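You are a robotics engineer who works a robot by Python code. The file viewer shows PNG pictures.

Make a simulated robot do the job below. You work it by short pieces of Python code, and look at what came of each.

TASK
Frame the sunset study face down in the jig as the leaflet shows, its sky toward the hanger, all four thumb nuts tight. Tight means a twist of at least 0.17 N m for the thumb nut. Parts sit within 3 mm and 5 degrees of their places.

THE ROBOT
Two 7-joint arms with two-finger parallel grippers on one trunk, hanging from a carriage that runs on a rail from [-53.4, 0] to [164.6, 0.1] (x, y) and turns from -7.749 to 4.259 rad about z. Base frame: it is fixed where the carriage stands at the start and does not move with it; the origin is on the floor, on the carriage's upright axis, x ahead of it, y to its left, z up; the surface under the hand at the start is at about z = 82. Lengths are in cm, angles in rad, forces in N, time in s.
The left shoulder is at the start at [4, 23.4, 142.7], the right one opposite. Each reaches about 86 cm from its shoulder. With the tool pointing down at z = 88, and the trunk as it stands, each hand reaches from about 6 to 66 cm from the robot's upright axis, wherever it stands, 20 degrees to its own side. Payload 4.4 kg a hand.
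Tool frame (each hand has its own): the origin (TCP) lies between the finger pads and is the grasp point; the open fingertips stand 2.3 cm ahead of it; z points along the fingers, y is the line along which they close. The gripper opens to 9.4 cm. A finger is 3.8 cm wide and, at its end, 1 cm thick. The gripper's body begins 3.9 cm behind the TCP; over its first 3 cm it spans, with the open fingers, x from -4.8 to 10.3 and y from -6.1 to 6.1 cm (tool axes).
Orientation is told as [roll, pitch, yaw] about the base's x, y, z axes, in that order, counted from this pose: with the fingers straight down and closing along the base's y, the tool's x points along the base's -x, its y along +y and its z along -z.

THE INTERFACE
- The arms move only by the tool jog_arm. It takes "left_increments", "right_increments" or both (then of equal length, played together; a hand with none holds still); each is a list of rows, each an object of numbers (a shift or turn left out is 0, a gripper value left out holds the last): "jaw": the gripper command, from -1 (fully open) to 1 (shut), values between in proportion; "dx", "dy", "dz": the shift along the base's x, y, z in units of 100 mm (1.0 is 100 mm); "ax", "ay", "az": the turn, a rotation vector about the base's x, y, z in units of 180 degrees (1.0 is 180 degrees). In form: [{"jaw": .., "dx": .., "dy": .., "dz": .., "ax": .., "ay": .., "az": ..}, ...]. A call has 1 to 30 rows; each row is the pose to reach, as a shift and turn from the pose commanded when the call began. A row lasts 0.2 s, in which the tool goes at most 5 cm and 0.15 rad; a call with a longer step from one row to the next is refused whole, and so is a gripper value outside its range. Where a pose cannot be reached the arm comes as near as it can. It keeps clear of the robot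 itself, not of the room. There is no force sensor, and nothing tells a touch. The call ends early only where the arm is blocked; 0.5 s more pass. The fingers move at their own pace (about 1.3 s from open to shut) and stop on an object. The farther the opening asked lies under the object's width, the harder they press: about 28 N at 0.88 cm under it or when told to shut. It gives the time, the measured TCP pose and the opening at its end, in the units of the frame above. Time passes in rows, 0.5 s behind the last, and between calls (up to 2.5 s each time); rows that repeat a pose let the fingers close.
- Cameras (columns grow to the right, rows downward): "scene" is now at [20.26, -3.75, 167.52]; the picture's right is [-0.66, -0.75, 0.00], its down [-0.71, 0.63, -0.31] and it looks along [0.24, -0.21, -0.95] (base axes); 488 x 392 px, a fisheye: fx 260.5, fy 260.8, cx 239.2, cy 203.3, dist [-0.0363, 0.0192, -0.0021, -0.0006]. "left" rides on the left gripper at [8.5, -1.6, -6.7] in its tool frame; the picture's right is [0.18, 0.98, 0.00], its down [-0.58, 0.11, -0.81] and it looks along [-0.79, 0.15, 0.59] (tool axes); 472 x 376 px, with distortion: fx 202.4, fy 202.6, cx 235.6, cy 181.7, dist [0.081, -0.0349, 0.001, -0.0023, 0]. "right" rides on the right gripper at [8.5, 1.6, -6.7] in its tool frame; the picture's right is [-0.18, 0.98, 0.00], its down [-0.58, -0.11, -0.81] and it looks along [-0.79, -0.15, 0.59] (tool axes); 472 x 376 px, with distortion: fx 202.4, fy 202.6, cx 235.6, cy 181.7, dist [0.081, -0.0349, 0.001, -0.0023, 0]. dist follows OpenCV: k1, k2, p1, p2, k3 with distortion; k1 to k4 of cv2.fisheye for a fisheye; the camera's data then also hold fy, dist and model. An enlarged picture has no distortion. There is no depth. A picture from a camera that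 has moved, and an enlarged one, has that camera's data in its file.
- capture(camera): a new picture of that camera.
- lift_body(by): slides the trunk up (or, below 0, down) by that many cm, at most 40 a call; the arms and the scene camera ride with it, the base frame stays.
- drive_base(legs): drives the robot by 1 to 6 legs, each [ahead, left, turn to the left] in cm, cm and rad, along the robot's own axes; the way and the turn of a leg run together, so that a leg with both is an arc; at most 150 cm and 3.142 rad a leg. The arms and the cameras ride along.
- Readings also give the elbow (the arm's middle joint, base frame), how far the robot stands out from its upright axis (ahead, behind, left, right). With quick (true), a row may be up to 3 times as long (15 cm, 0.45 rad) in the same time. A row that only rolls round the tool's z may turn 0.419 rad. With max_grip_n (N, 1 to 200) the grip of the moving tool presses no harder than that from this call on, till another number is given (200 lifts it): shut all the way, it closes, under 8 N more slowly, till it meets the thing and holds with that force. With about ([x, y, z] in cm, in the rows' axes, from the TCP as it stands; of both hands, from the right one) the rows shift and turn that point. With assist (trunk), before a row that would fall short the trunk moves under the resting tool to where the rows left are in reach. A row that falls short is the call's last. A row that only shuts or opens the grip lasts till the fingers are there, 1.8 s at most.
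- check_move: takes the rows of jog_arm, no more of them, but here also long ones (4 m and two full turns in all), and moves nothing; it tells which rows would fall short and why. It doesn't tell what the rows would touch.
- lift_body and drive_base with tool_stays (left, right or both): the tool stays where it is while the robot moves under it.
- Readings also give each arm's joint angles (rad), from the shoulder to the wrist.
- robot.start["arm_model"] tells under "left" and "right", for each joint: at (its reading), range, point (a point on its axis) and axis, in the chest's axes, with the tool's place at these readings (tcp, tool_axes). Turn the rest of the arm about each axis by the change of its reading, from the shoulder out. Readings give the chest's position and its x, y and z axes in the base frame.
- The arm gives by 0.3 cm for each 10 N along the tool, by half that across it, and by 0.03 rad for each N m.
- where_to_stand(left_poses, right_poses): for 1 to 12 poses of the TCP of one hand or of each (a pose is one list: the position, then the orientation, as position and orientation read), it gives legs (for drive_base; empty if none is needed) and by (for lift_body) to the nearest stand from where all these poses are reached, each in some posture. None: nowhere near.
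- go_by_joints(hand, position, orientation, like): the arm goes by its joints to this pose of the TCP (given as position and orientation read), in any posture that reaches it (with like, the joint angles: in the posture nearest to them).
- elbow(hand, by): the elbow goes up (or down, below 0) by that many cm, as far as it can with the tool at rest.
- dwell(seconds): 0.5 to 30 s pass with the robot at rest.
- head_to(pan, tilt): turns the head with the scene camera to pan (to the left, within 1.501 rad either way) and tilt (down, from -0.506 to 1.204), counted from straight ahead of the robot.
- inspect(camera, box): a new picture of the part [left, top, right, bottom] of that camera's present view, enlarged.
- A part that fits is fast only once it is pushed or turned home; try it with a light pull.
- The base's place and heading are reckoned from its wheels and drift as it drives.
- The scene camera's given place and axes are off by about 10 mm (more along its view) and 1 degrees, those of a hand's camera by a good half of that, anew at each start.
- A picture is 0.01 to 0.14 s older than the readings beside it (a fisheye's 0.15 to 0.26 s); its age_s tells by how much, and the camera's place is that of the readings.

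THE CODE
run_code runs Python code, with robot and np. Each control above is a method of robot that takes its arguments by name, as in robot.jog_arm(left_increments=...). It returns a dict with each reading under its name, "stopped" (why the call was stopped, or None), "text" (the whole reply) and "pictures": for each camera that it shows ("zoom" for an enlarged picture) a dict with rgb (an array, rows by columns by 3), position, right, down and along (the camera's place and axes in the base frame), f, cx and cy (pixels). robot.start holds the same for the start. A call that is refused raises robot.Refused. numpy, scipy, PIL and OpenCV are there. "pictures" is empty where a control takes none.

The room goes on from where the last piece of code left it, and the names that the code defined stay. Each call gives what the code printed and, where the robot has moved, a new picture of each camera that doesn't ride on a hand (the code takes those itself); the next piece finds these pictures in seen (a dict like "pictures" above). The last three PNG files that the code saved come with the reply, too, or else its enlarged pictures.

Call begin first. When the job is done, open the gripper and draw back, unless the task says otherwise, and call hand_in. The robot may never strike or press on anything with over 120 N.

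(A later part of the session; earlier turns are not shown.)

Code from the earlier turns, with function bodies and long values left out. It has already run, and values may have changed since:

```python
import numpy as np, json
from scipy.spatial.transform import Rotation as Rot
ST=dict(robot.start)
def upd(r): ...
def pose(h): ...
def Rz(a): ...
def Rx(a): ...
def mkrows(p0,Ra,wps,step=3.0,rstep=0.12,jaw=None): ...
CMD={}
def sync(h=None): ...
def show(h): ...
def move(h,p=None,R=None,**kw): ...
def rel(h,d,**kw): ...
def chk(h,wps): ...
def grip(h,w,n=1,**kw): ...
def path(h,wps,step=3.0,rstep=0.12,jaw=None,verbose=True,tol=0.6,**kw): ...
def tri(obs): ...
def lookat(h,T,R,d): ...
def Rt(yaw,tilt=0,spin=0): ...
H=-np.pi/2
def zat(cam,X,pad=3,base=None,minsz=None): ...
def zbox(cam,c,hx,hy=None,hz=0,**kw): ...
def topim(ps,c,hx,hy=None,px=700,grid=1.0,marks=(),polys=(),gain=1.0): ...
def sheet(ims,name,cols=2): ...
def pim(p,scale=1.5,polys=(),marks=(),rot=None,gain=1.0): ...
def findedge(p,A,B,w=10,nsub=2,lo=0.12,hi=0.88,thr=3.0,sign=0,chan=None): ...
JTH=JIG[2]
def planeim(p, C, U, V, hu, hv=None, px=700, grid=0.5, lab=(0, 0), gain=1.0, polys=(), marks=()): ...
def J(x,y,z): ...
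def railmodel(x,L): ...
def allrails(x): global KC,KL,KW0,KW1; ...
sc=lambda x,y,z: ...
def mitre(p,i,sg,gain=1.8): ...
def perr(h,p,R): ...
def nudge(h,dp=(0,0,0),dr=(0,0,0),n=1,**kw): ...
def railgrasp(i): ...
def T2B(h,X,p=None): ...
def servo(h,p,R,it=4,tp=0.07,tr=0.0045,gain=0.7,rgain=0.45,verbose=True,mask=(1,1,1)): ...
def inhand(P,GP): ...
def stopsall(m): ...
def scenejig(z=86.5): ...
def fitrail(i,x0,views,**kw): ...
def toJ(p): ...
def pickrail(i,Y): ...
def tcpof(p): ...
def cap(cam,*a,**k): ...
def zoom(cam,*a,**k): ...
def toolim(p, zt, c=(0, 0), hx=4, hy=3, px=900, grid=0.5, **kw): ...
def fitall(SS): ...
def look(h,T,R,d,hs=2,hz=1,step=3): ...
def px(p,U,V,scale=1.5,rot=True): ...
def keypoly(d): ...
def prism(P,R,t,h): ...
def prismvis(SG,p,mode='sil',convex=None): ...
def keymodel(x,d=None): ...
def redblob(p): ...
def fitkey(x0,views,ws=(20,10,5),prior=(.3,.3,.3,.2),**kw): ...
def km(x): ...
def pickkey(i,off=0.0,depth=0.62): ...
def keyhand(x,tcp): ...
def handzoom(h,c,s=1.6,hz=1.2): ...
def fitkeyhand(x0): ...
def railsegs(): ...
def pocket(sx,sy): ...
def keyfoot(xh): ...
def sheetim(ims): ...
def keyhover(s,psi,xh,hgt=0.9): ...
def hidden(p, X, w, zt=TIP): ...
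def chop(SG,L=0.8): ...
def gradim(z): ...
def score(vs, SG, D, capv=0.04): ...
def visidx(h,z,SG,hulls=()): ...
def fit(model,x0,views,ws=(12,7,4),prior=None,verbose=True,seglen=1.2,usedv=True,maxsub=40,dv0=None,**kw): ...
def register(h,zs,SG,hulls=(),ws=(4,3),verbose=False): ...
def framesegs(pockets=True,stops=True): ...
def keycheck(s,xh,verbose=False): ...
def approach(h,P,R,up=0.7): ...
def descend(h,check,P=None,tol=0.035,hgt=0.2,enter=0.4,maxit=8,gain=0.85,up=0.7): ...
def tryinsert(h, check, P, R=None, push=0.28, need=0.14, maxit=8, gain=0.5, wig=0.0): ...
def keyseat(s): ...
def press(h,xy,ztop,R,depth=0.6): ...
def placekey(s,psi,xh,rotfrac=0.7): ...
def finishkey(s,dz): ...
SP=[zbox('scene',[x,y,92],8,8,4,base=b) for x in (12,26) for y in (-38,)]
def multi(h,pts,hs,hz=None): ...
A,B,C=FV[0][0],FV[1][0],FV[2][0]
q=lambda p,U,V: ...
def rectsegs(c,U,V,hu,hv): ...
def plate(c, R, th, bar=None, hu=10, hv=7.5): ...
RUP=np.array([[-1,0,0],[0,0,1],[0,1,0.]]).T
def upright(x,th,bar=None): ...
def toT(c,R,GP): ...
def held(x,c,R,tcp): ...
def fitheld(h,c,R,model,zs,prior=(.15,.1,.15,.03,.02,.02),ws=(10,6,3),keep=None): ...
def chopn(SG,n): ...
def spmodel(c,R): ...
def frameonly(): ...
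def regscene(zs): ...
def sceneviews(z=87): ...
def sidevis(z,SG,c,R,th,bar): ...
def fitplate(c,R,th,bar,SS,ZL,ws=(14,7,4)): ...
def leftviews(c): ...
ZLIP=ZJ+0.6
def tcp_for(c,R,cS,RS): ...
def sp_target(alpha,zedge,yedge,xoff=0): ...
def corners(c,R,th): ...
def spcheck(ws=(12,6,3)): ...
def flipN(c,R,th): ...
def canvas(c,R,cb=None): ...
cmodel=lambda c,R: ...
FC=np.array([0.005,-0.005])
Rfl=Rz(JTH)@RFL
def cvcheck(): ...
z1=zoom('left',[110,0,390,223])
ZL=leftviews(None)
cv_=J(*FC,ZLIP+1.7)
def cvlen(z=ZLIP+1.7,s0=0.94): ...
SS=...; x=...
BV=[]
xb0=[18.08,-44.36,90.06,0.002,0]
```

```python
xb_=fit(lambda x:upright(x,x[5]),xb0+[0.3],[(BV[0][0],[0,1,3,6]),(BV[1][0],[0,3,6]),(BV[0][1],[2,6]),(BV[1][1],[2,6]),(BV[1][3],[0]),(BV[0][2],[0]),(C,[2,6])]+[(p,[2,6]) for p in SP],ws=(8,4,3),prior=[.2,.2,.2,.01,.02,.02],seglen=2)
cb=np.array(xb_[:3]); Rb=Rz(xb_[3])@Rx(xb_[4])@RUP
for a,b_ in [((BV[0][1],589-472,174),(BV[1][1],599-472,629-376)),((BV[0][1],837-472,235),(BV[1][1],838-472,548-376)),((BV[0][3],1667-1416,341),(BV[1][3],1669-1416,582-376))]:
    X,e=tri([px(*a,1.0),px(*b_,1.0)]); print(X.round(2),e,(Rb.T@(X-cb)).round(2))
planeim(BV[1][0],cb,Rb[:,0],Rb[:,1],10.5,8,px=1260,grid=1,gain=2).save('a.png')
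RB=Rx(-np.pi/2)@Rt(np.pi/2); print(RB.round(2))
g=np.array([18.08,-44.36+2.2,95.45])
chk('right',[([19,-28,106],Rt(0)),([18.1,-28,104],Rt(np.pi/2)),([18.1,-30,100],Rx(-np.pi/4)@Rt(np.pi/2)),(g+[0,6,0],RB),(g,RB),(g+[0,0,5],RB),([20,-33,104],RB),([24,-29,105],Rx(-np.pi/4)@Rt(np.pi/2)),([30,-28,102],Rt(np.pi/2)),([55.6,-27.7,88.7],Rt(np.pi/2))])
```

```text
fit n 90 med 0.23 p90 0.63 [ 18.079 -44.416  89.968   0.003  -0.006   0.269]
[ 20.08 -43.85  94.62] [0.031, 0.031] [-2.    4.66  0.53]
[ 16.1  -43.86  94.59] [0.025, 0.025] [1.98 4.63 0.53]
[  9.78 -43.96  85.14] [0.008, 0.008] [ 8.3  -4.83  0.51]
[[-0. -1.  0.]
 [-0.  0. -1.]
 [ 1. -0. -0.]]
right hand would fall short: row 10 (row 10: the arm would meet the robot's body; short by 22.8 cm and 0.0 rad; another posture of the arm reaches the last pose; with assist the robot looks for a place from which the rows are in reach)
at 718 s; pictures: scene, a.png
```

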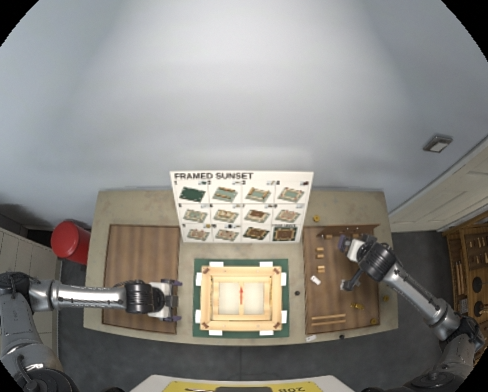

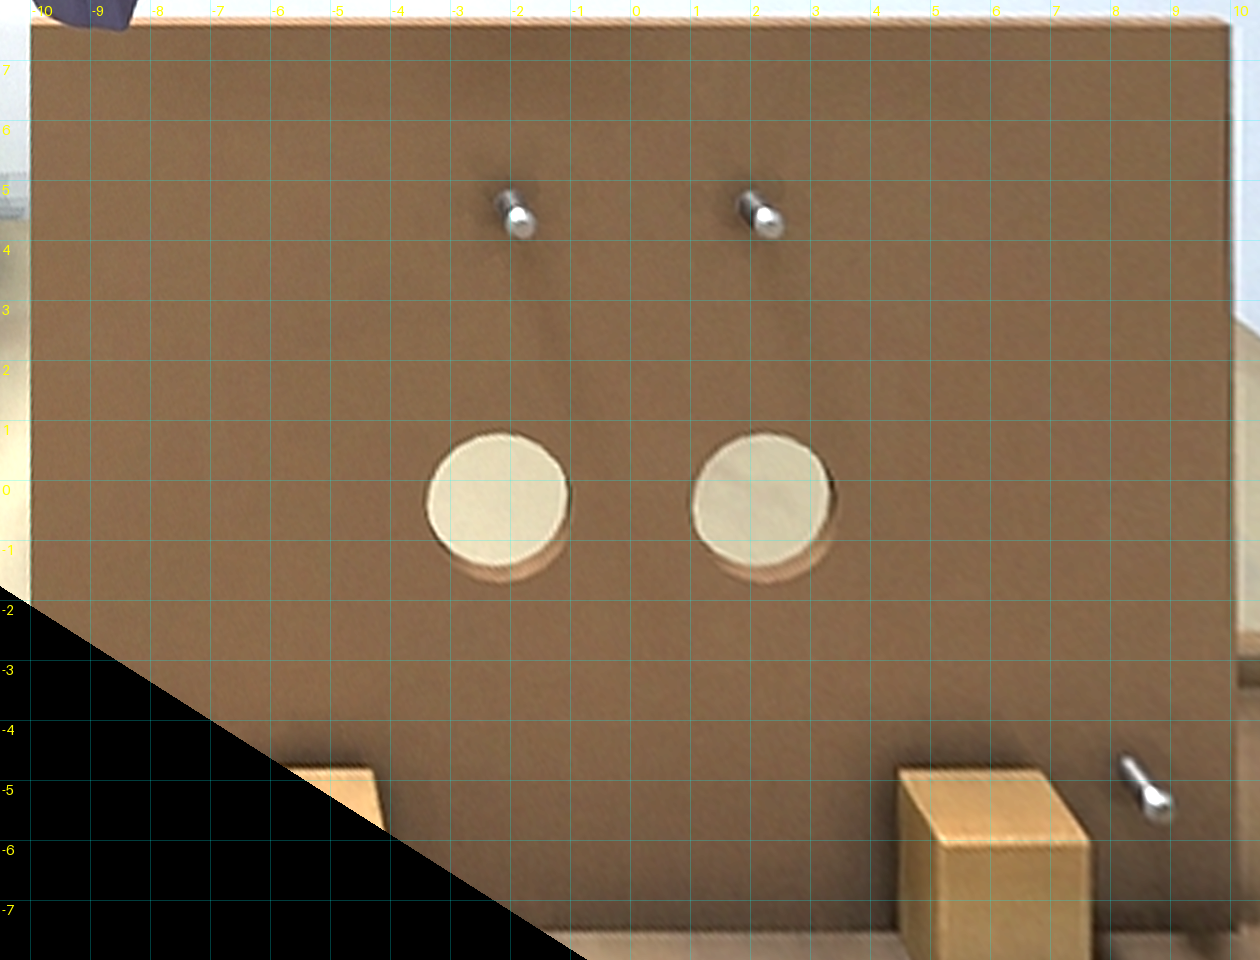

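```python
g=np.array([18.08,-44.40+2.2,94.6+0.6])
def route(yaw,pre):
    Rb_=Rx(-np.pi/2)@Rt(yaw)
    return pre+[([18.1,-30,102],Rx(-np.pi/4)@Rt(yaw)),(g+[0,6,0],Rb_),(g,Rb_),(g+[0,0,5],Rb_)]
for name,yaw,pre in [('up',np.pi/2,[([19,-28,106],Rt(0)),([18.1,-28,104],Rt(np.pi/2))]),('down',H,[([19,-28,106],Rt(H))])]:
    Rb_=Rx(-np.pi/2)@Rt(yaw)
    for nm,post in [('a',[([20,-33,104],Rb_),([24,-29,105],Rx(-np.pi/4)@Rt(yaw)),([30,-28,102],Rt(yaw)),([55.6,-27.7,94],Rt(yaw)),([55.6,-27.7,88.7],Rt(yaw))]),
                    ('b',[([20,-35,104],Rb_),([40,-33,104],Rb_),([48,-30,104],Rx(-np.pi/4)@Rt(yaw)),([55.6,-27.7,96],Rt(yaw)),([55.6,-27.7,88.7],Rt(yaw))]),
                    ('c',[([20,-35,104],Rb_),([34,-32,105],Rx(-np.pi/4)@Rt(yaw)),([45,-30,100],Rt(yaw)),([55.6,-27.7,96],Rt(yaw)),([55.6,-27.7,88.7],Rt(yaw))])]:
        print(name,nm,end=': '); chk('right',route(yaw,pre)+post)
```

```text
up a: right hand would fall short: row 10, 11 (row 10: the arm would meet the robot's body; short by 21.2 cm and 0.0 rad; another posture of the arm reaches the last pose; with assist the robot looks for a place from which the rows are in reach)
up b: right hand would fall short: row 10, 11 (row 10: the arm would meet the robot's body; short by 0.6 cm and 0.035 rad; another posture of the arm reaches the last pose; with assist the robot looks for a place from which the rows are in reach)
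up c: right hand would fall short: row 9, 10, 11 (row 9: joint 5 at its end (1 is at the shoulder); short by 11.4 cm and 1.047 rad; another posture of the arm reaches the last pose; with assist the robot looks for a place from which the rows are in reach)
down a: every row is in reach
down b: every row is in reach
down c: every row is in reach
at 718 s; pictures: scene
```

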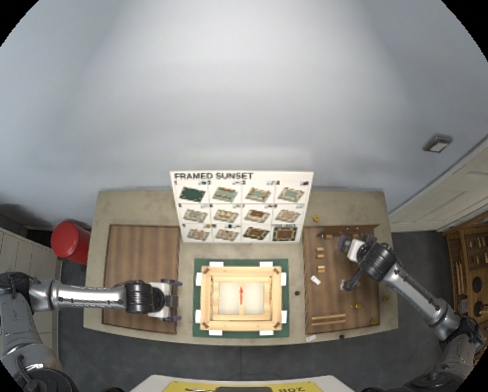

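```python
RB=Rz(xb_[3])@Rx(-np.pi/2)@Rt(H); print(RB.round(3))
grip('right',6.0)
path('right',[([19,-28,106],Rt(H)),([18.1,-30,103],Rx(-np.pi/4)@Rt(H)),(g+[0,7,3],RB),(g+[0,4,0],RB),(g+[0,1.0,0],RB)],step=2,rstep=0.1)
servo('right',g+[0,1.0,0],RB,it=3,gain=0.5)
def circ(c,U,V,r,n=16):
    a=np.linspace(0,2*np.pi,n,endpoint=False); P=c+r*(np.cos(a)[:,None]*U+np.sin(a)[:,None]*V); return np.stack([P,np.roll(P,-1,0)],1)
def board(c,R):
    U,V,N=R.T
    return np.concatenate([chopn(rectsegs(c,U,V,10,7.5),[10,8,10,8]),circ(c+U*2.2-V*0.45,U,V,1.2),circ(c-U*2.2-V*0.45,U,V,1.2)])
def pins(c,R,h=0.55): return [c+R@[a,b,d] for a,b in((2,4.62),(-2,4.62),(8.3,-4.8),(-8.3,-4.8)) for d in (0,h)]
z=zoom('right',[100,0,400,239]); SG=board(cb,Rb)
pim(z,2.5,polys=SG[visidx('right',z,SG)],marks=pins(cb,Rb)[:4],gain=1.8).save('a.png')
```

```text
[[-0.     1.     0.003]
 [ 0.     0.003 -1.   ]
 [-1.    -0.    -0.   ]]
right grip 6.0 None
right p [ 17.95 -41.2   94.97] o [ 1.65  -1.57   3.064] w 6.0 q [-0.14 -0.1   0.59  1.36 -1.07  0.7   0.94] t 725.3
right at [ 18.06 -41.11  95.17] err [ 0.02 -0.09  0.03] [-0.0004  0.0028  0.0007] bias [-0.03 -0.07  0.06]
at 727 s; pictures: scene, a.png
```

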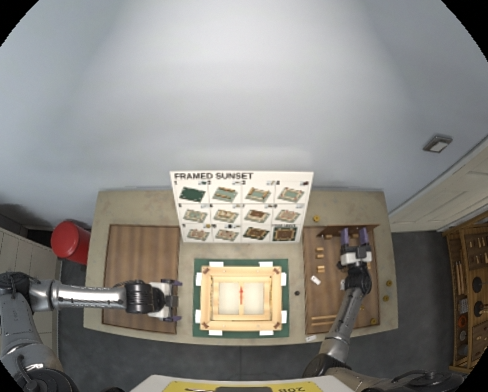

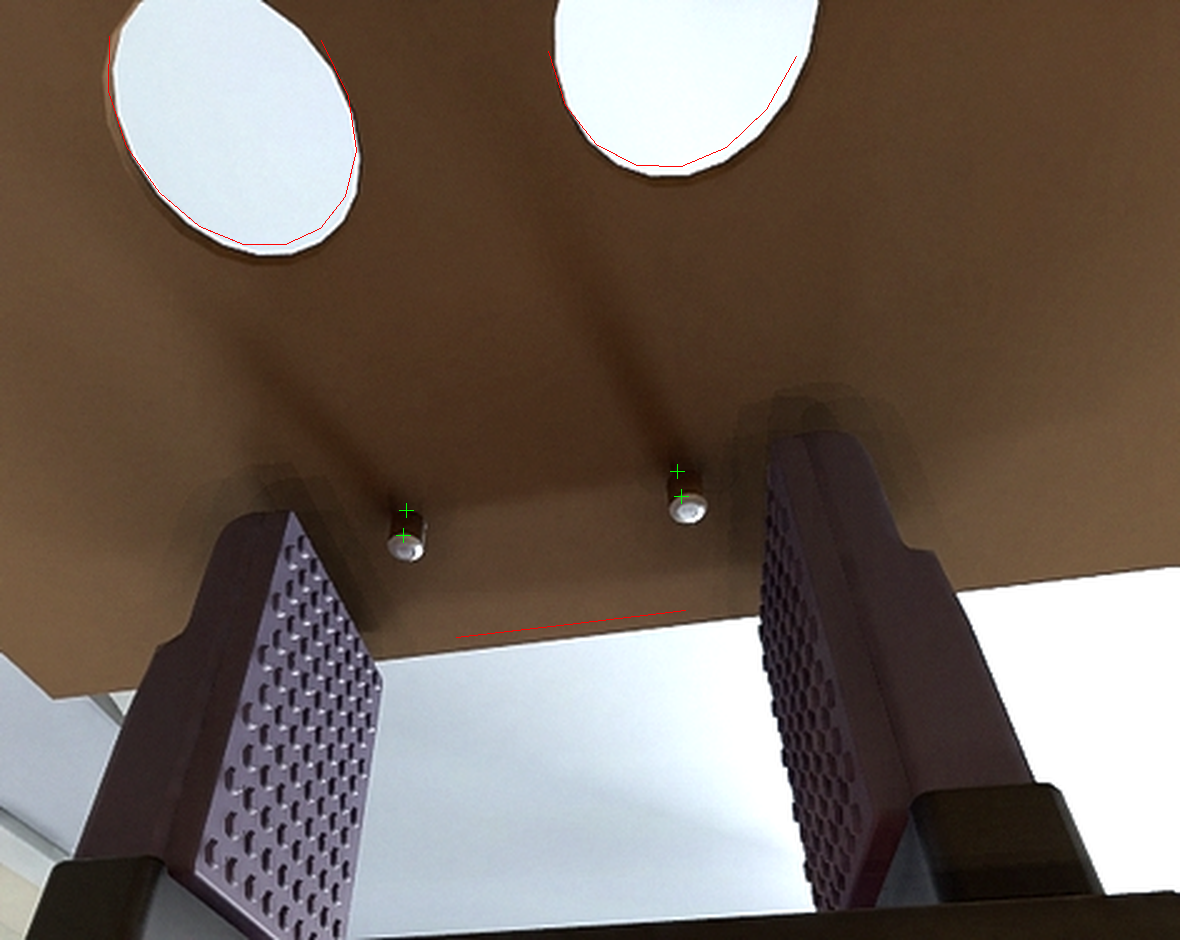

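```python
rel('right',[0,-0.9,0],step=0.3); show('right')
z=zoom('right',[130,60,370,251]); bs=cap('scene'); zs_=zbox('scene',[18.1,-43.5,96],3.5,2,1,base=bs)
sheet([pim(z,1.9,marks=pins(cb,Rb)[:4],gain=1.8),pim(zs_,1.5,gain=1.5)],'a.png')
```

```text
right p [ 18.04 -42.1   95.13] o [ 1.528 -1.568 -3.097] w 6.0 q [-0.13 -0.1   0.58  1.35 -1.07  0.69  0.95] t 727.5
right p [ 18.04 -42.1   95.13] o [ 1.528 -1.568 -3.097] w 6.0 q [-0.13 -0.1   0.58  1.35 -1.07  0.69  0.95] t 727.5
at 728 s; pictures: scene, a.png
```

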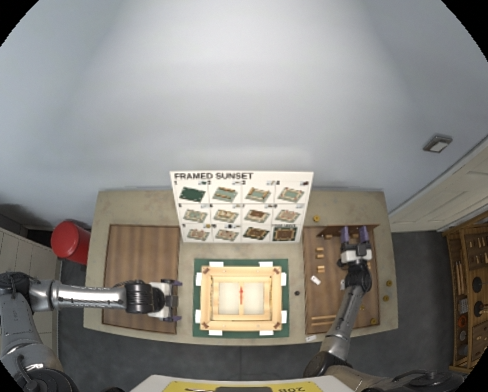

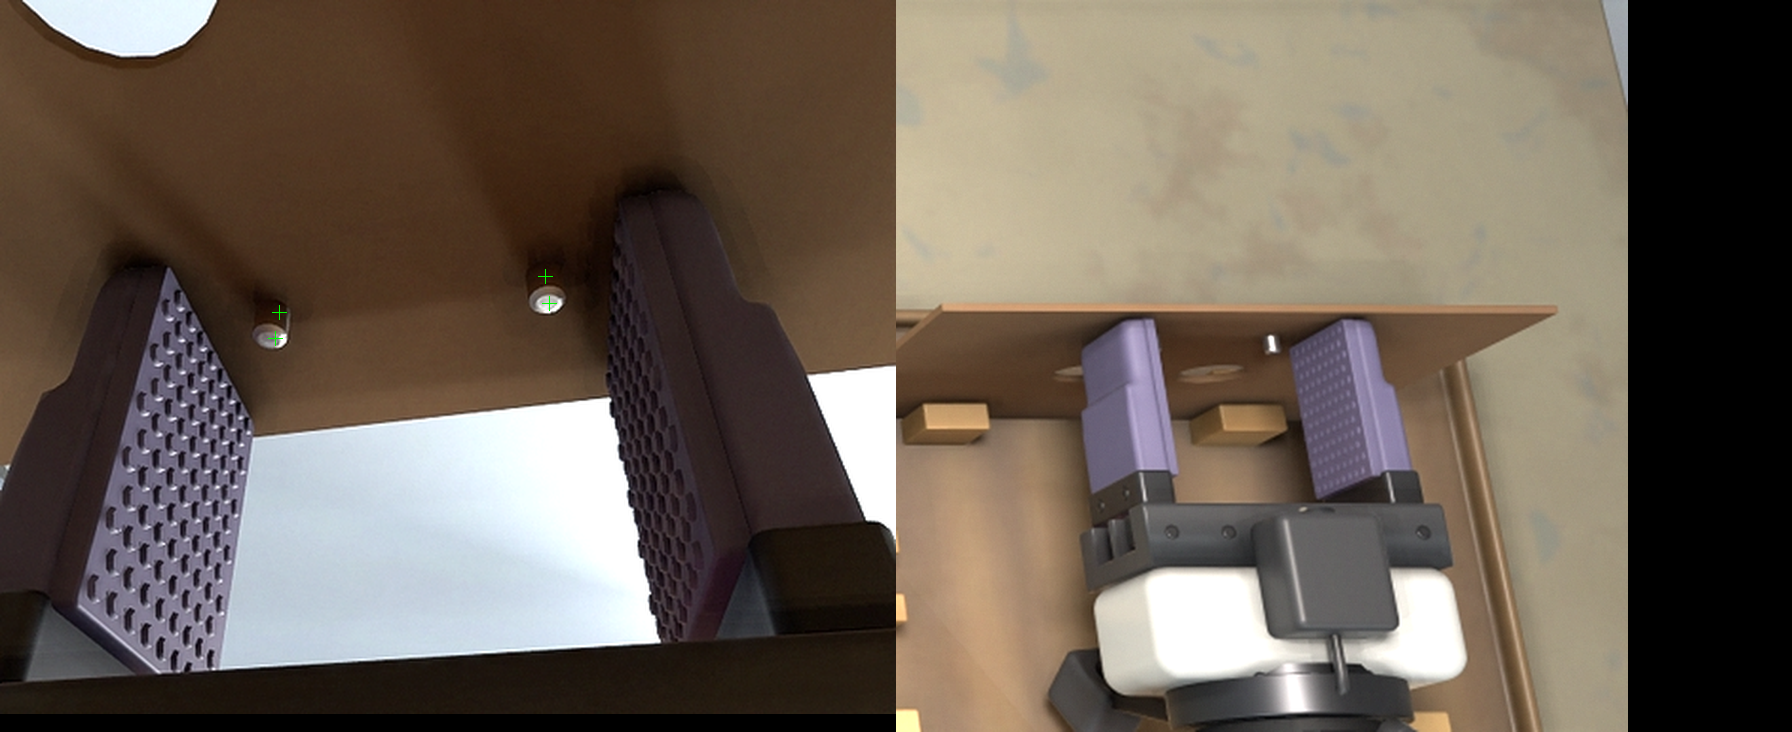

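```python
def topedge():
    z=zbox('scene',[18.1,-43.5,96],3.5,2,1,base=bs); S_=upright(xb_,0.28)[6]
    E=findedge(z,S_[0]*0.7+S_[1]*0.3,S_[0]*0.3+S_[1]*0.7,w=10,nsub=3)
    return np.mean([q[1] for s,q,n,g in E]).round(2),z
v0,_=topedge(); print(v0)
for k in range(4):
    nudge('right',[0,-0.1,0]); v,zs_=topedge(); print(k,v,pose('right')[0])
    if abs(v-v0)>0.7: break
z=zoom('right',[130,60,370,251])
sheet([pim(z,1.9,gain=1.8),pim(zs_,1.5,gain=1.5)],'a.png')
```

```text
207.4
0 204.99 [ 18.08 -42.15  95.28]
at 728 s; pictures: scene, a.png
```

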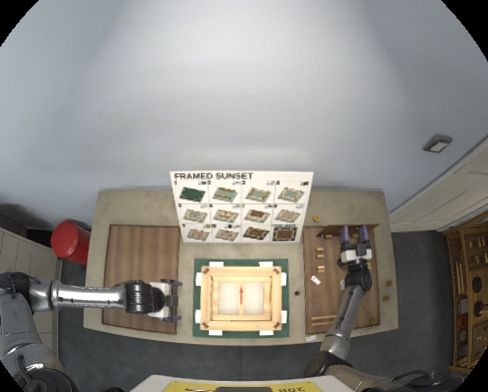

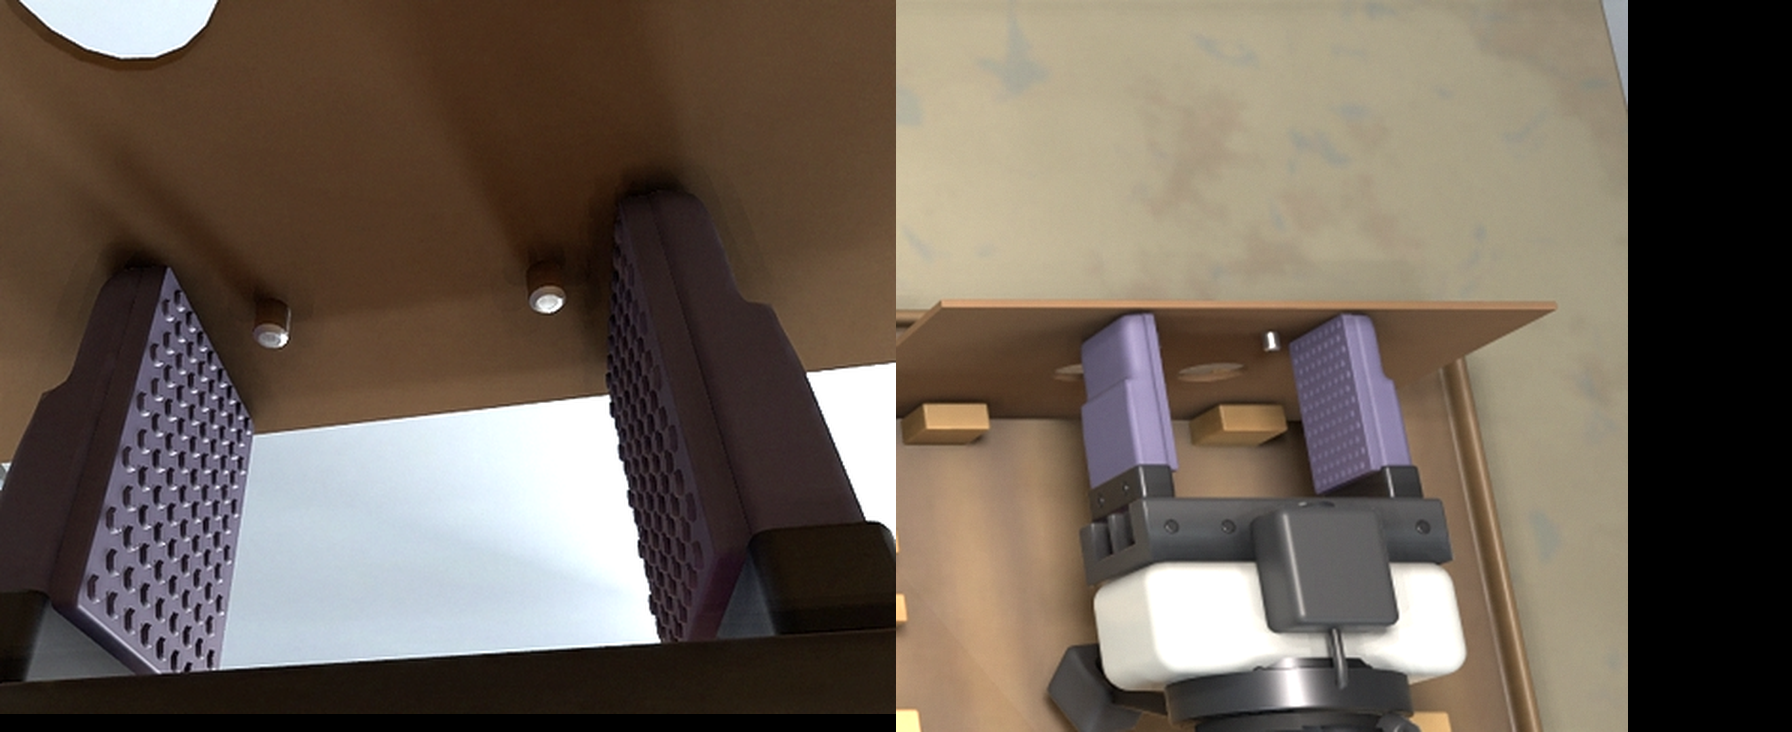

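```python
grip('right',4.9); grip('right',3.0,n=3,max_grip_n=16); upd(robot.dwell(seconds=1.5)); show('right')
z=zoom('right',[130,60,370,251]); v,zs_=topedge()
rel('right',[0,0,0.5],step=0.25); z2=zoom('right',[130,60,370,251]); v,zs2=topedge()
sheet([pim(z,1.6,gain=1.8),pim(zs_,1.3,gain=1.5),pim(z2,1.6,gain=1.8),pim(zs2,1.3,gain=1.5)],'a.png')
```

```text
right grip 4.89 None
right grip 4.41 None
right p [ 18.06 -42.14  95.16] o [ 1.544 -1.568 -3.111] w 4.41 q [-0.13 -0.1   0.58  1.35 -1.07  0.69  0.94] t 731.3
right p [ 17.95 -42.11  95.59] o [ 1.13  -1.569 -2.698] w 4.41 q [-0.14 -0.09  0.57  1.37 -1.08  0.68  0.96] t 732.0
at 732 s; pictures: scene, a.png
```

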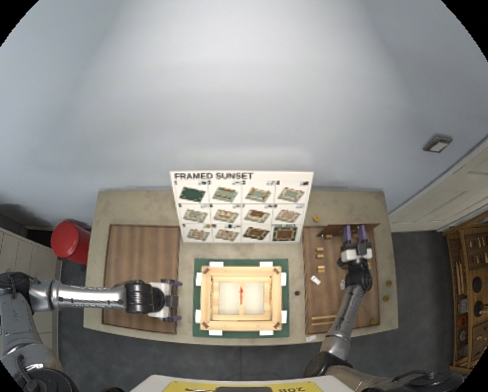

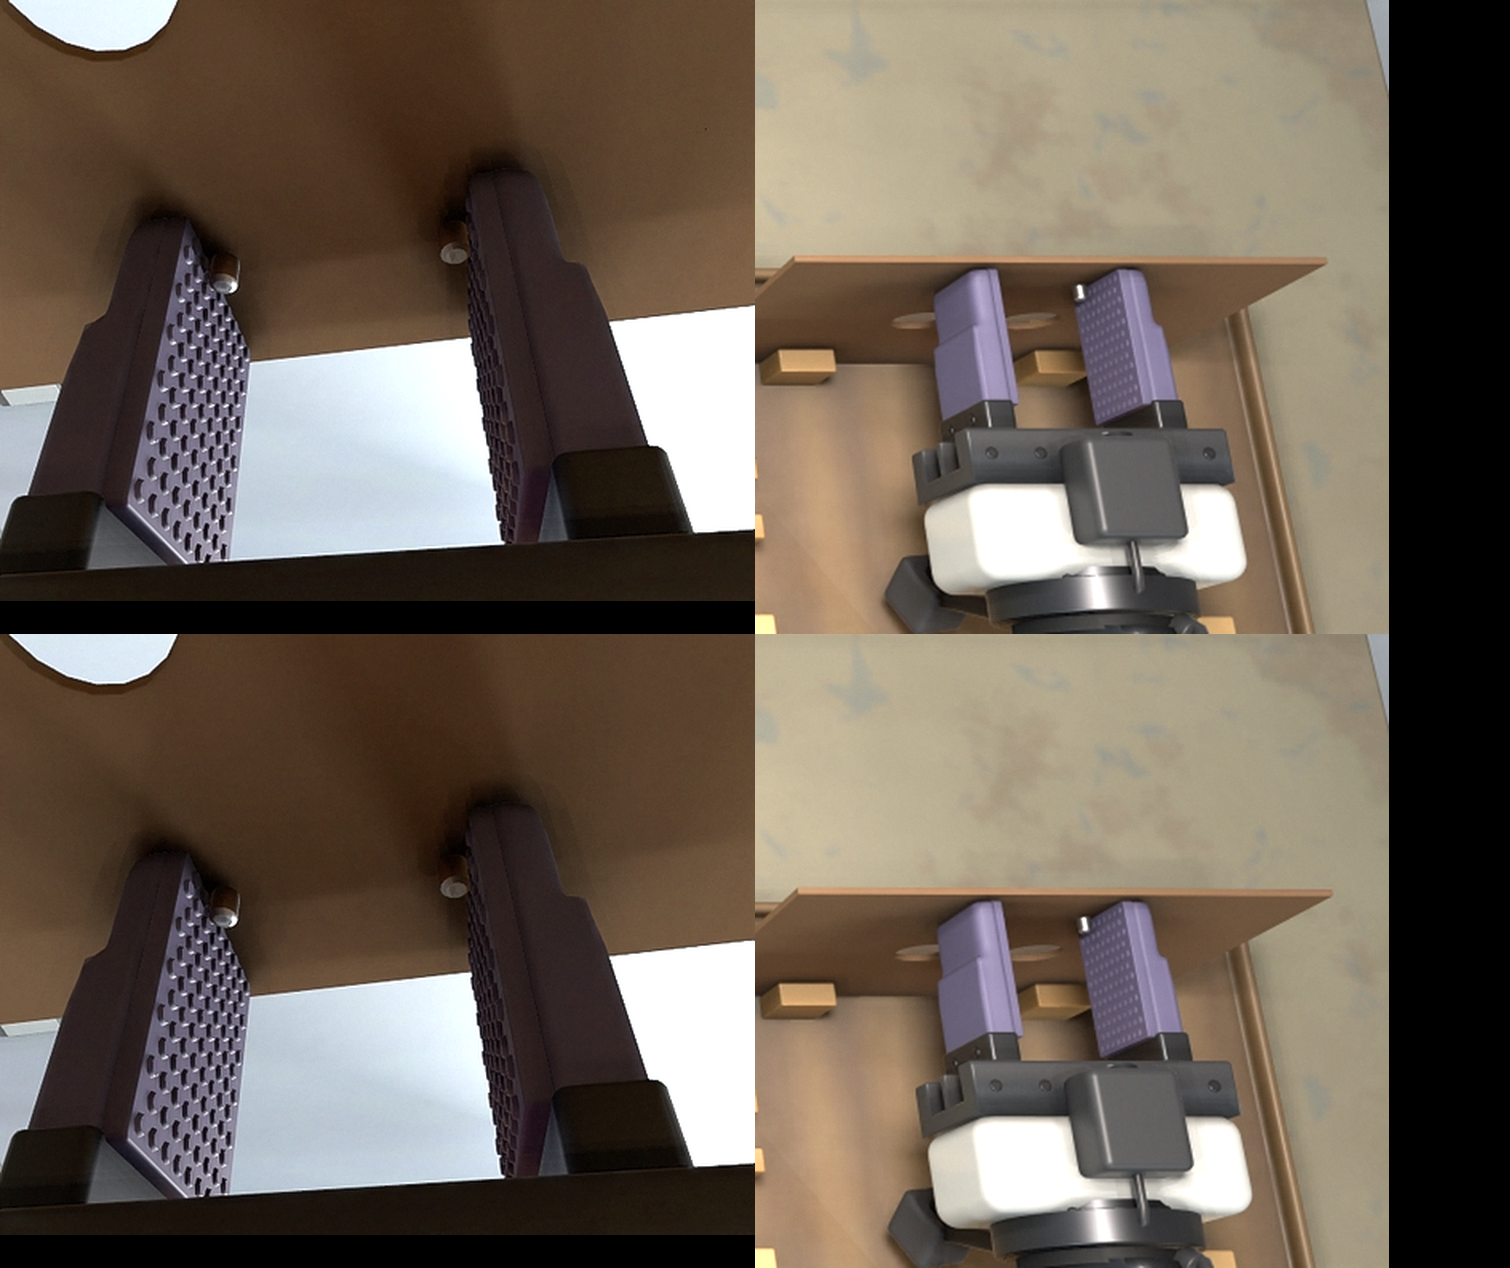

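```python
grip('right',3.0,n=2,max_grip_n=200); upd(robot.dwell(seconds=1)); print(ST['right_grip_width'])
rel('right',[0,0,4.7],step=1.0); ims=[pim(zoom('right',[130,0,410,223]),1.2,gain=1.6)]
move('right',[20,-35,100.5],Rx(-np.pi/2)@Rt(H),step=1.5)
move('right',[21,-33,99.5],Rx(-np.pi/4)@Rt(H),step=1,rstep=0.05); ims.append(pim(zoom('right',[130,0,410,223]),1.2,gain=1.6))
move('right',[22,-30,93],Rt(H),step=0.6,rstep=0.05); ims.append(pim(zoom('right',[130,0,410,223]),1.2,gain=1.6))
upd(robot.dwell(seconds=2)); ims.append(pim(zoom('right',[130,0,410,223]),1.2,gain=1.6)); sheet(ims,'a.png')
```

```text
right grip 4.37 None
4.38
right p [ 18.11 -42.2  100.6 ] o [ 0.824 -1.567 -2.393] w 4.38 q [-0.21 -0.07  0.5   1.57 -1.18  0.55  1.16] t 734.9
right p [ 20.07 -35.04 100.32] o [ 1.013 -1.569 -2.58 ] w 4.38 q [-0.37 -0.15  0.52  1.7  -1.11  0.62  1.1 ] t 736.4
right p [ 20.98 -33.02  99.62] o [ 0.003 -0.788 -1.572] w 4.38 q [-0.38 -0.16  0.48  2.04 -2.67  0.96  2.51] t 740.0
STOPPED None err 3.52 0.393
right p [ 21.38 -31.27  96.22] o [ 0.008 -0.393 -1.572] w 4.38 q [-0.39  0.15  0.2   1.98 -2.87  1.24  3.01] t 742.3
Traceback (most recent call last):
  File "code97", line 6, in <module>
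    move('right',[22,-30,93],Rt(H),step=0.6,rstep=0.05); ims.append(pim(zoom('right',[130,0,410,223]),1.2,gain=1.6))
    ~~~~^^^^^^^^^^^^^^^^^^^^^^^^^^^^^^^^^^^^^^^^^^^^^^^
  File "code3", line 50, in move
    return path(h,[(CMD[h][0] if p is None else p, CMD[h][1] if R is None else R)],**kw)
  File "code12", line 17, in path
    print('STOPPED',r['stopped'],'err',round(e,2),round(ea,3)); show(h); sync(h); raise RuntimeError('short')
                                                                                  ^^^^^^^^^^^^^^^^^^^^^^^^^^^
RuntimeError: short
at 742 s; pictures: scene, 1285_zoom.png, 1288_zoom.png
```

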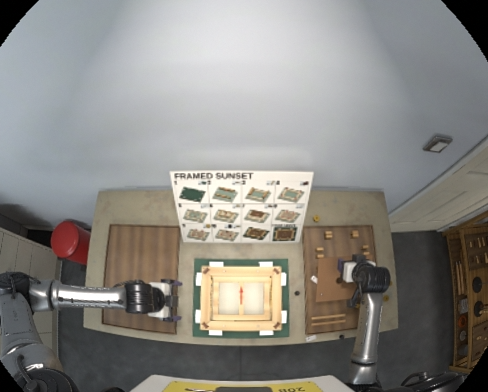

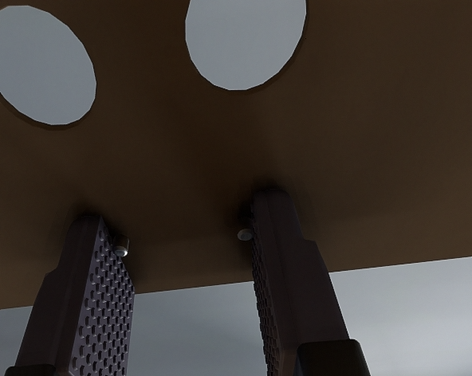

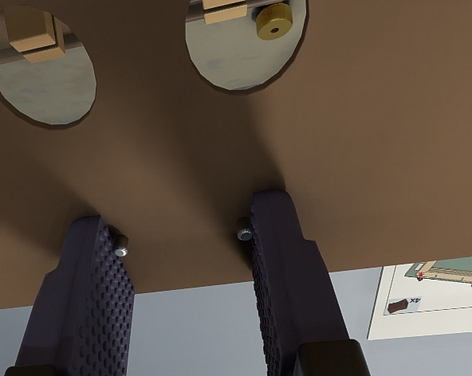

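```python
AM=robot.start['arm_model']
def fk(h,q,full=False):
    m=AM[h]; R=np.eye(3); t=np.zeros(3); P=[];Ax=[]
    for i in range(7):
        p=np.array(m['point'][i]); a=np.array(m['axis'][i]); a=a/np.linalg.norm(a); P.append(R@p+t); Ax.append(R@a)
        Ri=Rot.from_rotvec(a*(q[i]-m['at'][i])).as_matrix(); t=R@(p-Ri@p)+t; R=R@Ri
    C=np.array(ST['chest axes']).T; o=np.array(ST['chest position'])
    p=C@(R@np.array(m['tcp'])+t)+o; Q=C@R@np.array(m['tool_axes']).T
    U,_,Vt=np.linalg.svd(Q); Q=U@Vt
    return (p,Q,np.array(P)@C.T+o,np.array(Ax)@C.T) if full else (p,Q)
q=np.array(ST['right_joint angles']); p,Q,P,Ax=fk('right',q,True); print(p.round(2),pose('right')[0],np.abs(Q-pose('right')[1]).max().round(3)); print(P.round(1)); print(Ax[4].round(2),ST['right_elbow'])
for dq6 in (0.9,0.6,0.3,0.12):
    q2=q.copy(); q2[5]=dq6; p,Q=fk('right',q2); print(dq6,p.round(1),Q.round(2).T.tolist())
```

```text
[ 21.36 -31.38  96.13] [ 21.38 -31.27  96.22] 0.003
[[ 39.5  -4.  147.7]
 [ 32.2  -3.9 147.7]
 [ 30.5   0.2 137.4]
 [ 25.9   7.1 112.3]
 [ 23.9  -3.3 109.9]
 [ 21.2 -25.2 111.1]
 [ 21.3 -27.3 106. ]]
[-0.12 -0.99  0.06] [26.01, 7.31, 112.19]
0.9 [ 20.6 -36.   99. ] [[-0.01, 0.75, -0.66], [1.0, -0.02, -0.03], [-0.04, -0.66, -0.75]]
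0.6 [ 20.1 -39.  102.7] [[-0.02, 0.52, -0.85], [1.0, -0.05, -0.06], [-0.07, -0.85, -0.52]]
0.3 [ 19.6 -40.8 107.2] [[-0.05, 0.25, -0.97], [0.99, -0.09, -0.07], [-0.1, -0.97, -0.24]]
0.12 [ 19.4 -41.3 110.1] [[-0.07, 0.07, -1.0], [0.99, -0.11, -0.08], [-0.12, -0.99, -0.06]]
at 742 s; pictures: none, as the robot has not moved
```

```python
def jw(q,ch):
    q2=q.copy()
    for k,v in ch.items(): q2[k]=v
    return q2
Qs=[jw(q,{5:a}) for a in (0.9,0.6,0.28)]
for a in np.linspace(-2.87,0.3,9)[1:]: Qs.append(jw(q,{5:0.28,4:a,6:3.01-(a+2.87)}))
for a in (0.1,-0.1,-0.35,-0.7): Qs.append(jw(Qs[-1],{5:a}))
WP=[fk('right',x) for x in Qs]
cB=np.array([5.2,0,2.17]); RBd=np.array([[0,-1,0],[-1,0,0],[0,0,-1.]])
for p,Q in WP:
    K=plate(p+Q@cB,Q@RBd,0.3)[:,0]; print(p.round(1),K.min(0).round(1),K.max(0).round(1))
chk('right',WP+[([24,-31,99],Rt(H,0.4)),([26,-30,94],Rt(H)),([55.6,-27.7,94],Rt(H)),([55.6,-27.7,88.7],Rt(H))])
```

```text
[ 20.6 -36.   99. ] [ 10.5 -39.5  88.4] [ 30.6 -27.7  99.2]
[ 20.1 -39.  102.7] [  9.6 -42.8  90. ] [ 29.9 -33.8 104.1]
[ 19.5 -40.9 107.5] [  8.7 -44.7  93.9] [ 29.4 -39.2 110. ]
[ 21.2 -41.1 107.9] [ 10.4 -44.1  94.4] [ 31.4 -40.6 110.4]
[ 22.6 -41.2 109. ] [ 11.9 -44.9  95.5] [ 33.  -40.8 111.7]
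[ 23.5 -41.2 110.5] [ 12.9 -45.2  97. ] [ 33.9 -41.6 113.5]
[ 23.7 -41.2 112.3] [ 13.2 -46.2  98.9] [ 34.2 -41.6 115.7]
[ 23.3 -41.  114. ] [ 12.7 -46.9 100.9] [ 33.7 -41.6 117.7]
[ 22.2 -40.8 115.4] [ 11.3 -46.9 102.7] [ 32.5 -41.9 119.2]
[ 20.7 -40.6 116.2] [  9.4 -47.5 104. ] [ 30.8 -41.3 120. ]
[ 19.  -40.3 116.4] [  7.3 -48.3 104.5] [ 28.8 -39.9 120.1]
[ 19.1 -41.1 113.6] [  7.7 -46.7 100.7] [ 28.9 -41.4 117. ]
[ 19.4 -41.3 110.4] [  8.3 -45.   96.9] [ 29.2 -41.7 113.3]
[ 19.8 -40.6 106.4] [  9.  -44.4  92.9] [ 29.6 -38.3 108.7]
[ 20.5 -38.2 101.4] [ 10.1 -41.7  89.3] [ 30.4 -32.1 102.4]
right hand would fall short: row 16, 17, 18, 19 (row 16: joint 5 at its end (1 is at the shoulder); short by 4.1 cm and 0.279 rad; another posture of the arm reaches the last pose; with assist the robot looks for a place from which the rows are in reach)
at 742 s; pictures: scene
```

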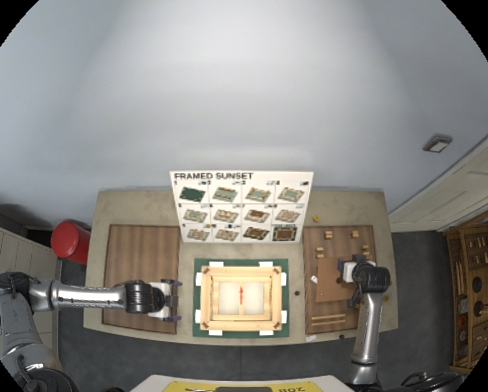

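```python
path('right',WP[:3],step=1.2,rstep=0.06)
q=np.array(ST['right_joint angles']); like=q.copy(); like[4]+=np.pi; like[5]*=-1; like[6]-=np.pi; print(like.round(2))
zA=zoom('right',[130,0,410,223])
r=upd(robot.go_by_joints(hand='right',position=list(ST['right_position']),orientation=[float(a) for a in ST['right_orientation']],like=[float(a) for a in like])); sync('right'); show('right'); print(r['stopped'])
zB=zoom('right',[130,0,410,223]); sheet([pim(zA,1.4,gain=1.6),pim(zB,1.4,gain=1.6)],'a.png')
```

```text
right p [ 19.44 -41.27 107.58] o [-0.32  -1.333 -1.343] w 4.38 q [-0.31 -0.07  0.39  1.98 -2.37  0.43  2.33] t 746.3
[-0.31 -0.07  0.39  1.98  0.78 -0.43 -0.82]
Traceback (most recent call last):
  File "code100", line 5, in <module>
    r=upd(robot.go_by_joints(hand='right',position=list(ST['right_position']),orientation=[float(a) for a in ST['right_orientation']],like=[float(a) for a in like])); sync('right'); show('right'); print(r['stopped'])
          ~~~~~~~~~~~~~~~~~~^^^^^^^^^^^^^^^^^^^^^^^^^^^^^^^^^^^^^^^^^^^^^^^^^^^^^^^^^^^^^^^^^^^^^^^^^^^^^^^^^^^^^^^^^^^^^^^^^^^^^^^^^^^^^^^^^^^^^^^^^^^^^^^^^^^^^^^^
Refused: it found no way there; nothing moved
at 746 s; pictures: scene, 1294_zoom.png
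```

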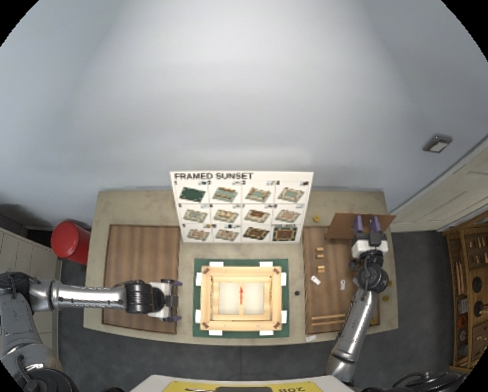

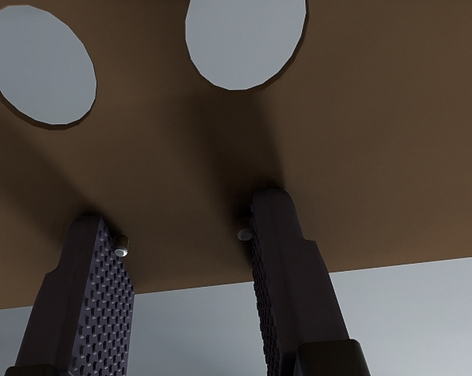

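```python
RTE=[([20.5,-36,104],Rt(H,0.85)),([21,-30,104],Rt(H+0.7,0.6)),([22,-27,104],Rt(0,0.25)),([23,-26,102],Rt(0.3)),([24,-26,100],Rt(1.5)),([25,-26,100],Rt(2.6)),([26,-26,100],Rt(3.7)),([27,-27,99],Rt(1.5*np.pi)),([55.6,-27.7,94],Rt(1.5*np.pi)),([55.6,-27.7,88.7],Rt(1.5*np.pi))]
chk('right',RTE)
for p,Q in mkrows(*CMD['right'],RTE[:5],3,0.3):
    K=plate(p+Q@cB,Q@RBd,0.3)[:,0]; print(p.round(1),K.min(0).round(1),K.max(0).round(1))
```

```text
right hand would fall short: row 6, 7, 8, 9, 10 (row 6: the arm would meet the robot's body; short by 0.4 cm and 2.182 rad; another posture of the arm reaches the last pose; with assist the robot looks for a place from which the rows are in reach)
[ 19.9 -39.3 106.3] [  9.4 -43.   93.1] [ 29.7 -35.8 108.2]
[ 20.2 -37.6 105.2] [ 10.  -41.2  92.8] [ 30.1 -32.5 106.3]
[ 20.5 -36.  104. ] [ 10.5 -39.4  92.8] [ 30.5 -29.2 104.3]
[ 20.7 -34.  104. ] [  9.  -39.6  93.2] [ 31.2 -24.3 104.2]
[ 20.8 -32.  104. ] [  7.9 -39.5  93.9] [ 31.3 -20.  104. ]
[ 21. -30. 104.] [  7.4 -39.   94.8] [ 30.8 -16.5 103.5]
[ 21.2 -29.2 104. ] [  7.1 -39.2  95.3] [ 29.9 -15.4 103.5]
[ 21.5 -28.5 104. ] [  7.5 -38.9  96.1] [ 28.5 -15.2 103.4]
[ 21.8 -27.8 104. ] [  8.5 -38.2  97.2] [ 26.8 -15.7 103. ]
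[ 22. -27. 104.] [ 10.2 -37.   98.5] [ 24.8 -17.  102.5]
[ 22.5 -26.5 103. ] [  8.8 -38.3  98.9] [ 26.6 -16.2 101.2]
[ 23. -26. 102.] [  7.9 -39.3  99.5] [ 28.2 -15.8  99.8]
[ 23.2 -26.  101.5] [  7.1 -41.4  99. ] [ 30.8 -16.4  99.3]
[ 23.5 -26.  101. ] [  7.8 -42.2  98.5] [ 32.8 -18.   98.8]
[ 23.8 -26.  100.5] [  9.8 -41.5  98. ] [ 33.9 -20.2  98.3]
[ 24. -26. 100.] [ 13.1 -39.4  97.5] [ 34.1 -23.   97.8]
at 746 s; pictures: scene
```

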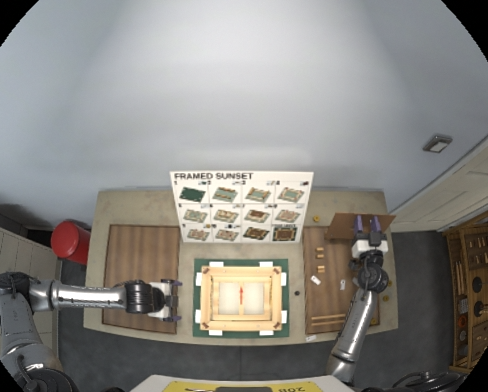

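```python
r=upd(robot.elbow(hand='right',by=10)); print(r['stopped'],ST['right_elbow']); sync('right'); show('right')
chk('right',RTE)
zB=zoom('right',[130,0,410,223]); sheet([pim(zA,1.4,gain=1.6),pim(zB,1.4,gain=1.6)],'a.png')
```

```text
None [28.89, 6.0, 111.89]
right p [ 19.39 -41.26 107.63] o [-0.323 -1.34  -1.34 ] w 4.38 q [-0.35  0.06  0.27  1.98 -2.59  0.32  2.66] t 747.2
right hand would fall short: row 6, 7, 8, 9, 10 (row 6: the arm would meet the robot's body; short by 0.4 cm and 2.321 rad; another posture of the arm reaches the last pose; with assist the robot looks for a place from which the rows are in reach)
at 747 s; pictures: scene, a.png
```

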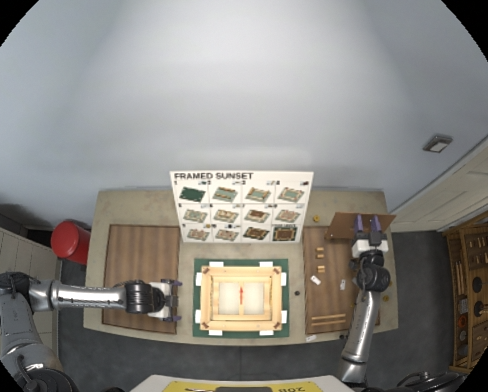

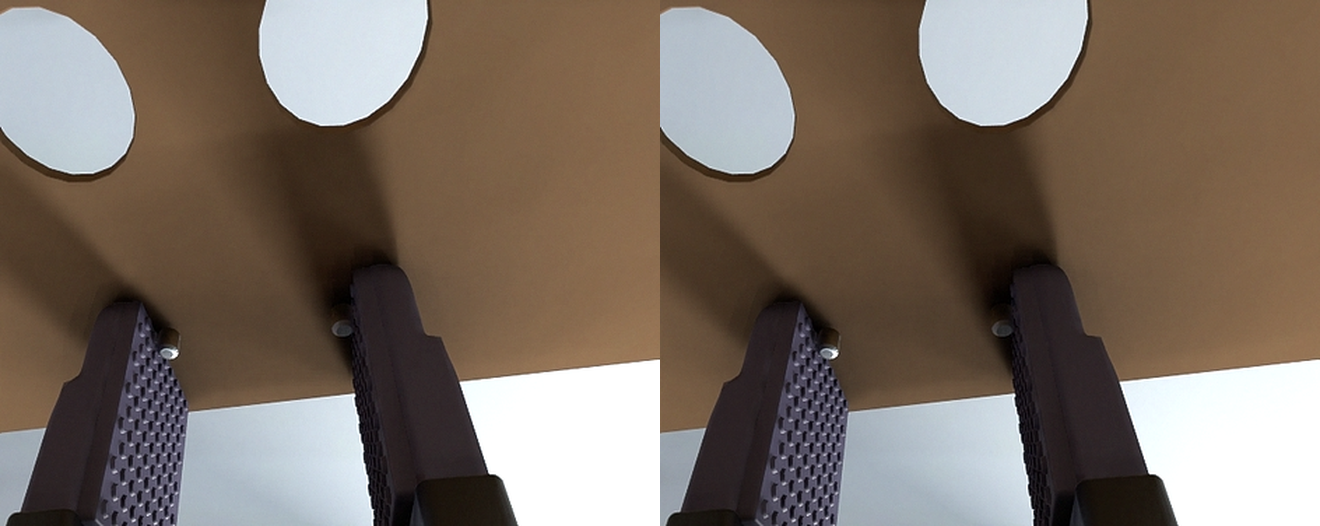

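```python
path('right',RTE[:4],step=1.2,rstep=0.07)
zB=zoom('right',[130,0,410,223]); sheet([pim(zA,1.4,gain=1.6),pim(zB,1.4,gain=1.6)],'a.png'); print(ST['right_elbow'])
chk('right',RTE[4:6])
```

```text
right p [ 23.07 -25.84 101.92] o [0.003 0.003 0.3  ] w 4.38 q [-0.35  0.73 -0.22  2.19 -2.58  1.6   1.81] t 755.7
[7.52, 3.16, 119.82]
every row is in reach
at 756 s; pictures: scene, a.png
```

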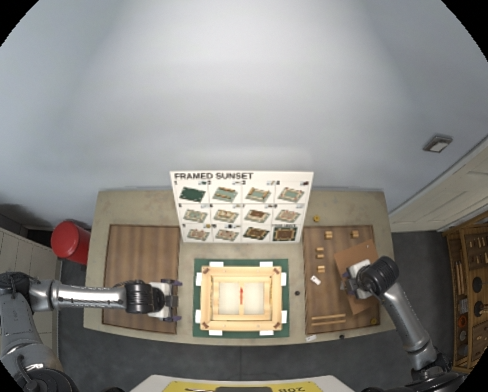

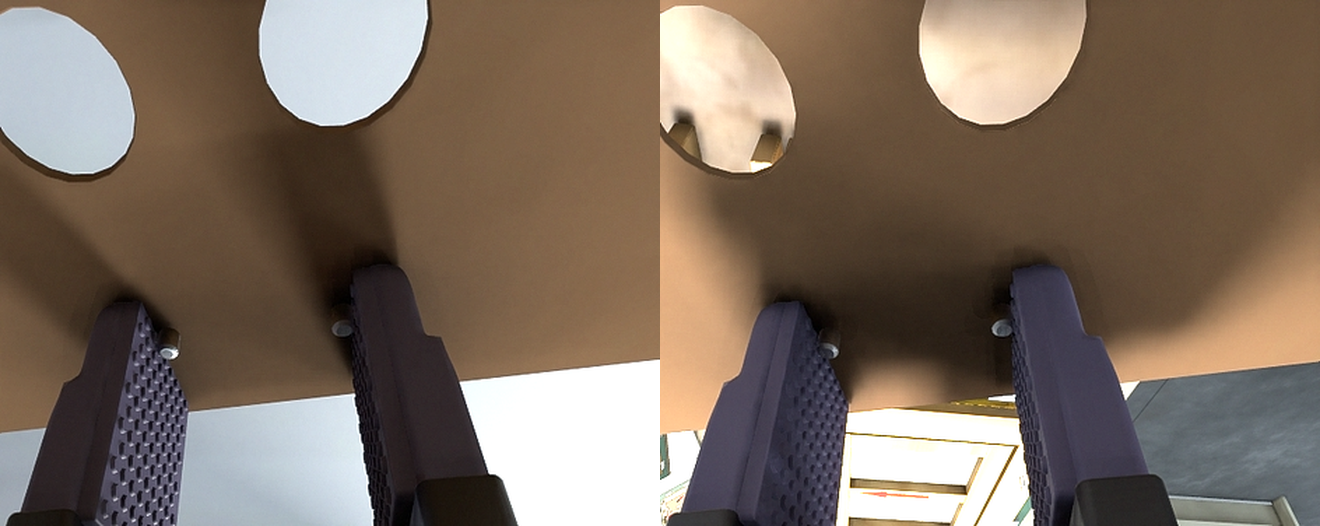

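```python
path('right',RTE[4:6],step=1.5,rstep=0.08); chk('right',RTE[6:])
path('right',RTE[6:8],step=1.5,rstep=0.08)
chk('right',RTE[8:])
path('right',[([40,-27.5,95],Rt(H)),([55.65,-27.6,92],Rt(H+JTH))],step=1.5)
upd(robot.dwell(seconds=0.5))
SS=sceneviews(); ZL=leftviews(None)
c,R=held(np.zeros(6),cB,RBd,pose('right'))
c,R,vv=fitplate(c,R,0.29,None,SS,ZL,ws=(20,10,5,3))
print(corners(c,R,0.29).tolist()); cB2,RB2=toT(c,R,pose('right')); print(cB2.round(2),RB2.round(4))
sheet([pim(z,1.3,polys=sg) for z,sg in vv],'a.png',3)
```

```text
right p [ 25.11 -25.75  99.75] o [0.    0.001 2.598] w 4.38 q [ 0.03  1.04 -0.86  2.14 -2.49  1.31 -0.07] t 761.8
every row is in reach
right p [ 27.06 -26.86  98.84] o [-0.005  0.002 -1.569] w 4.38 q [ 0.4   1.06 -1.31  2.11 -2.47  1.22 -2.  ] t 767.6
every row is in reach
right p [ 55.7  -27.41  91.89] o [-0.005  0.002 -1.569] w 4.38 q [ 0.43  0.28 -1.44  1.67 -2.68  1.47 -1.78] t 772.2
fit n 73 med 0.47 p90 1.71 [ 0.046  0.282  0.067 -0.019 -0.014  0.002]
[[10.1, 7.97, 89.51], [-9.9, 7.94, 89.34], [-9.88, -7.06, 89.6], [10.12, -7.03, 89.78]]
[5.48 0.05 2.1 ] [[-0.0018 -0.9998  0.0194]
 [-0.9999  0.0015 -0.0138]
 [ 0.0137 -0.0194 -0.9997]]
at 773 s; pictures: scene, a.png
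```

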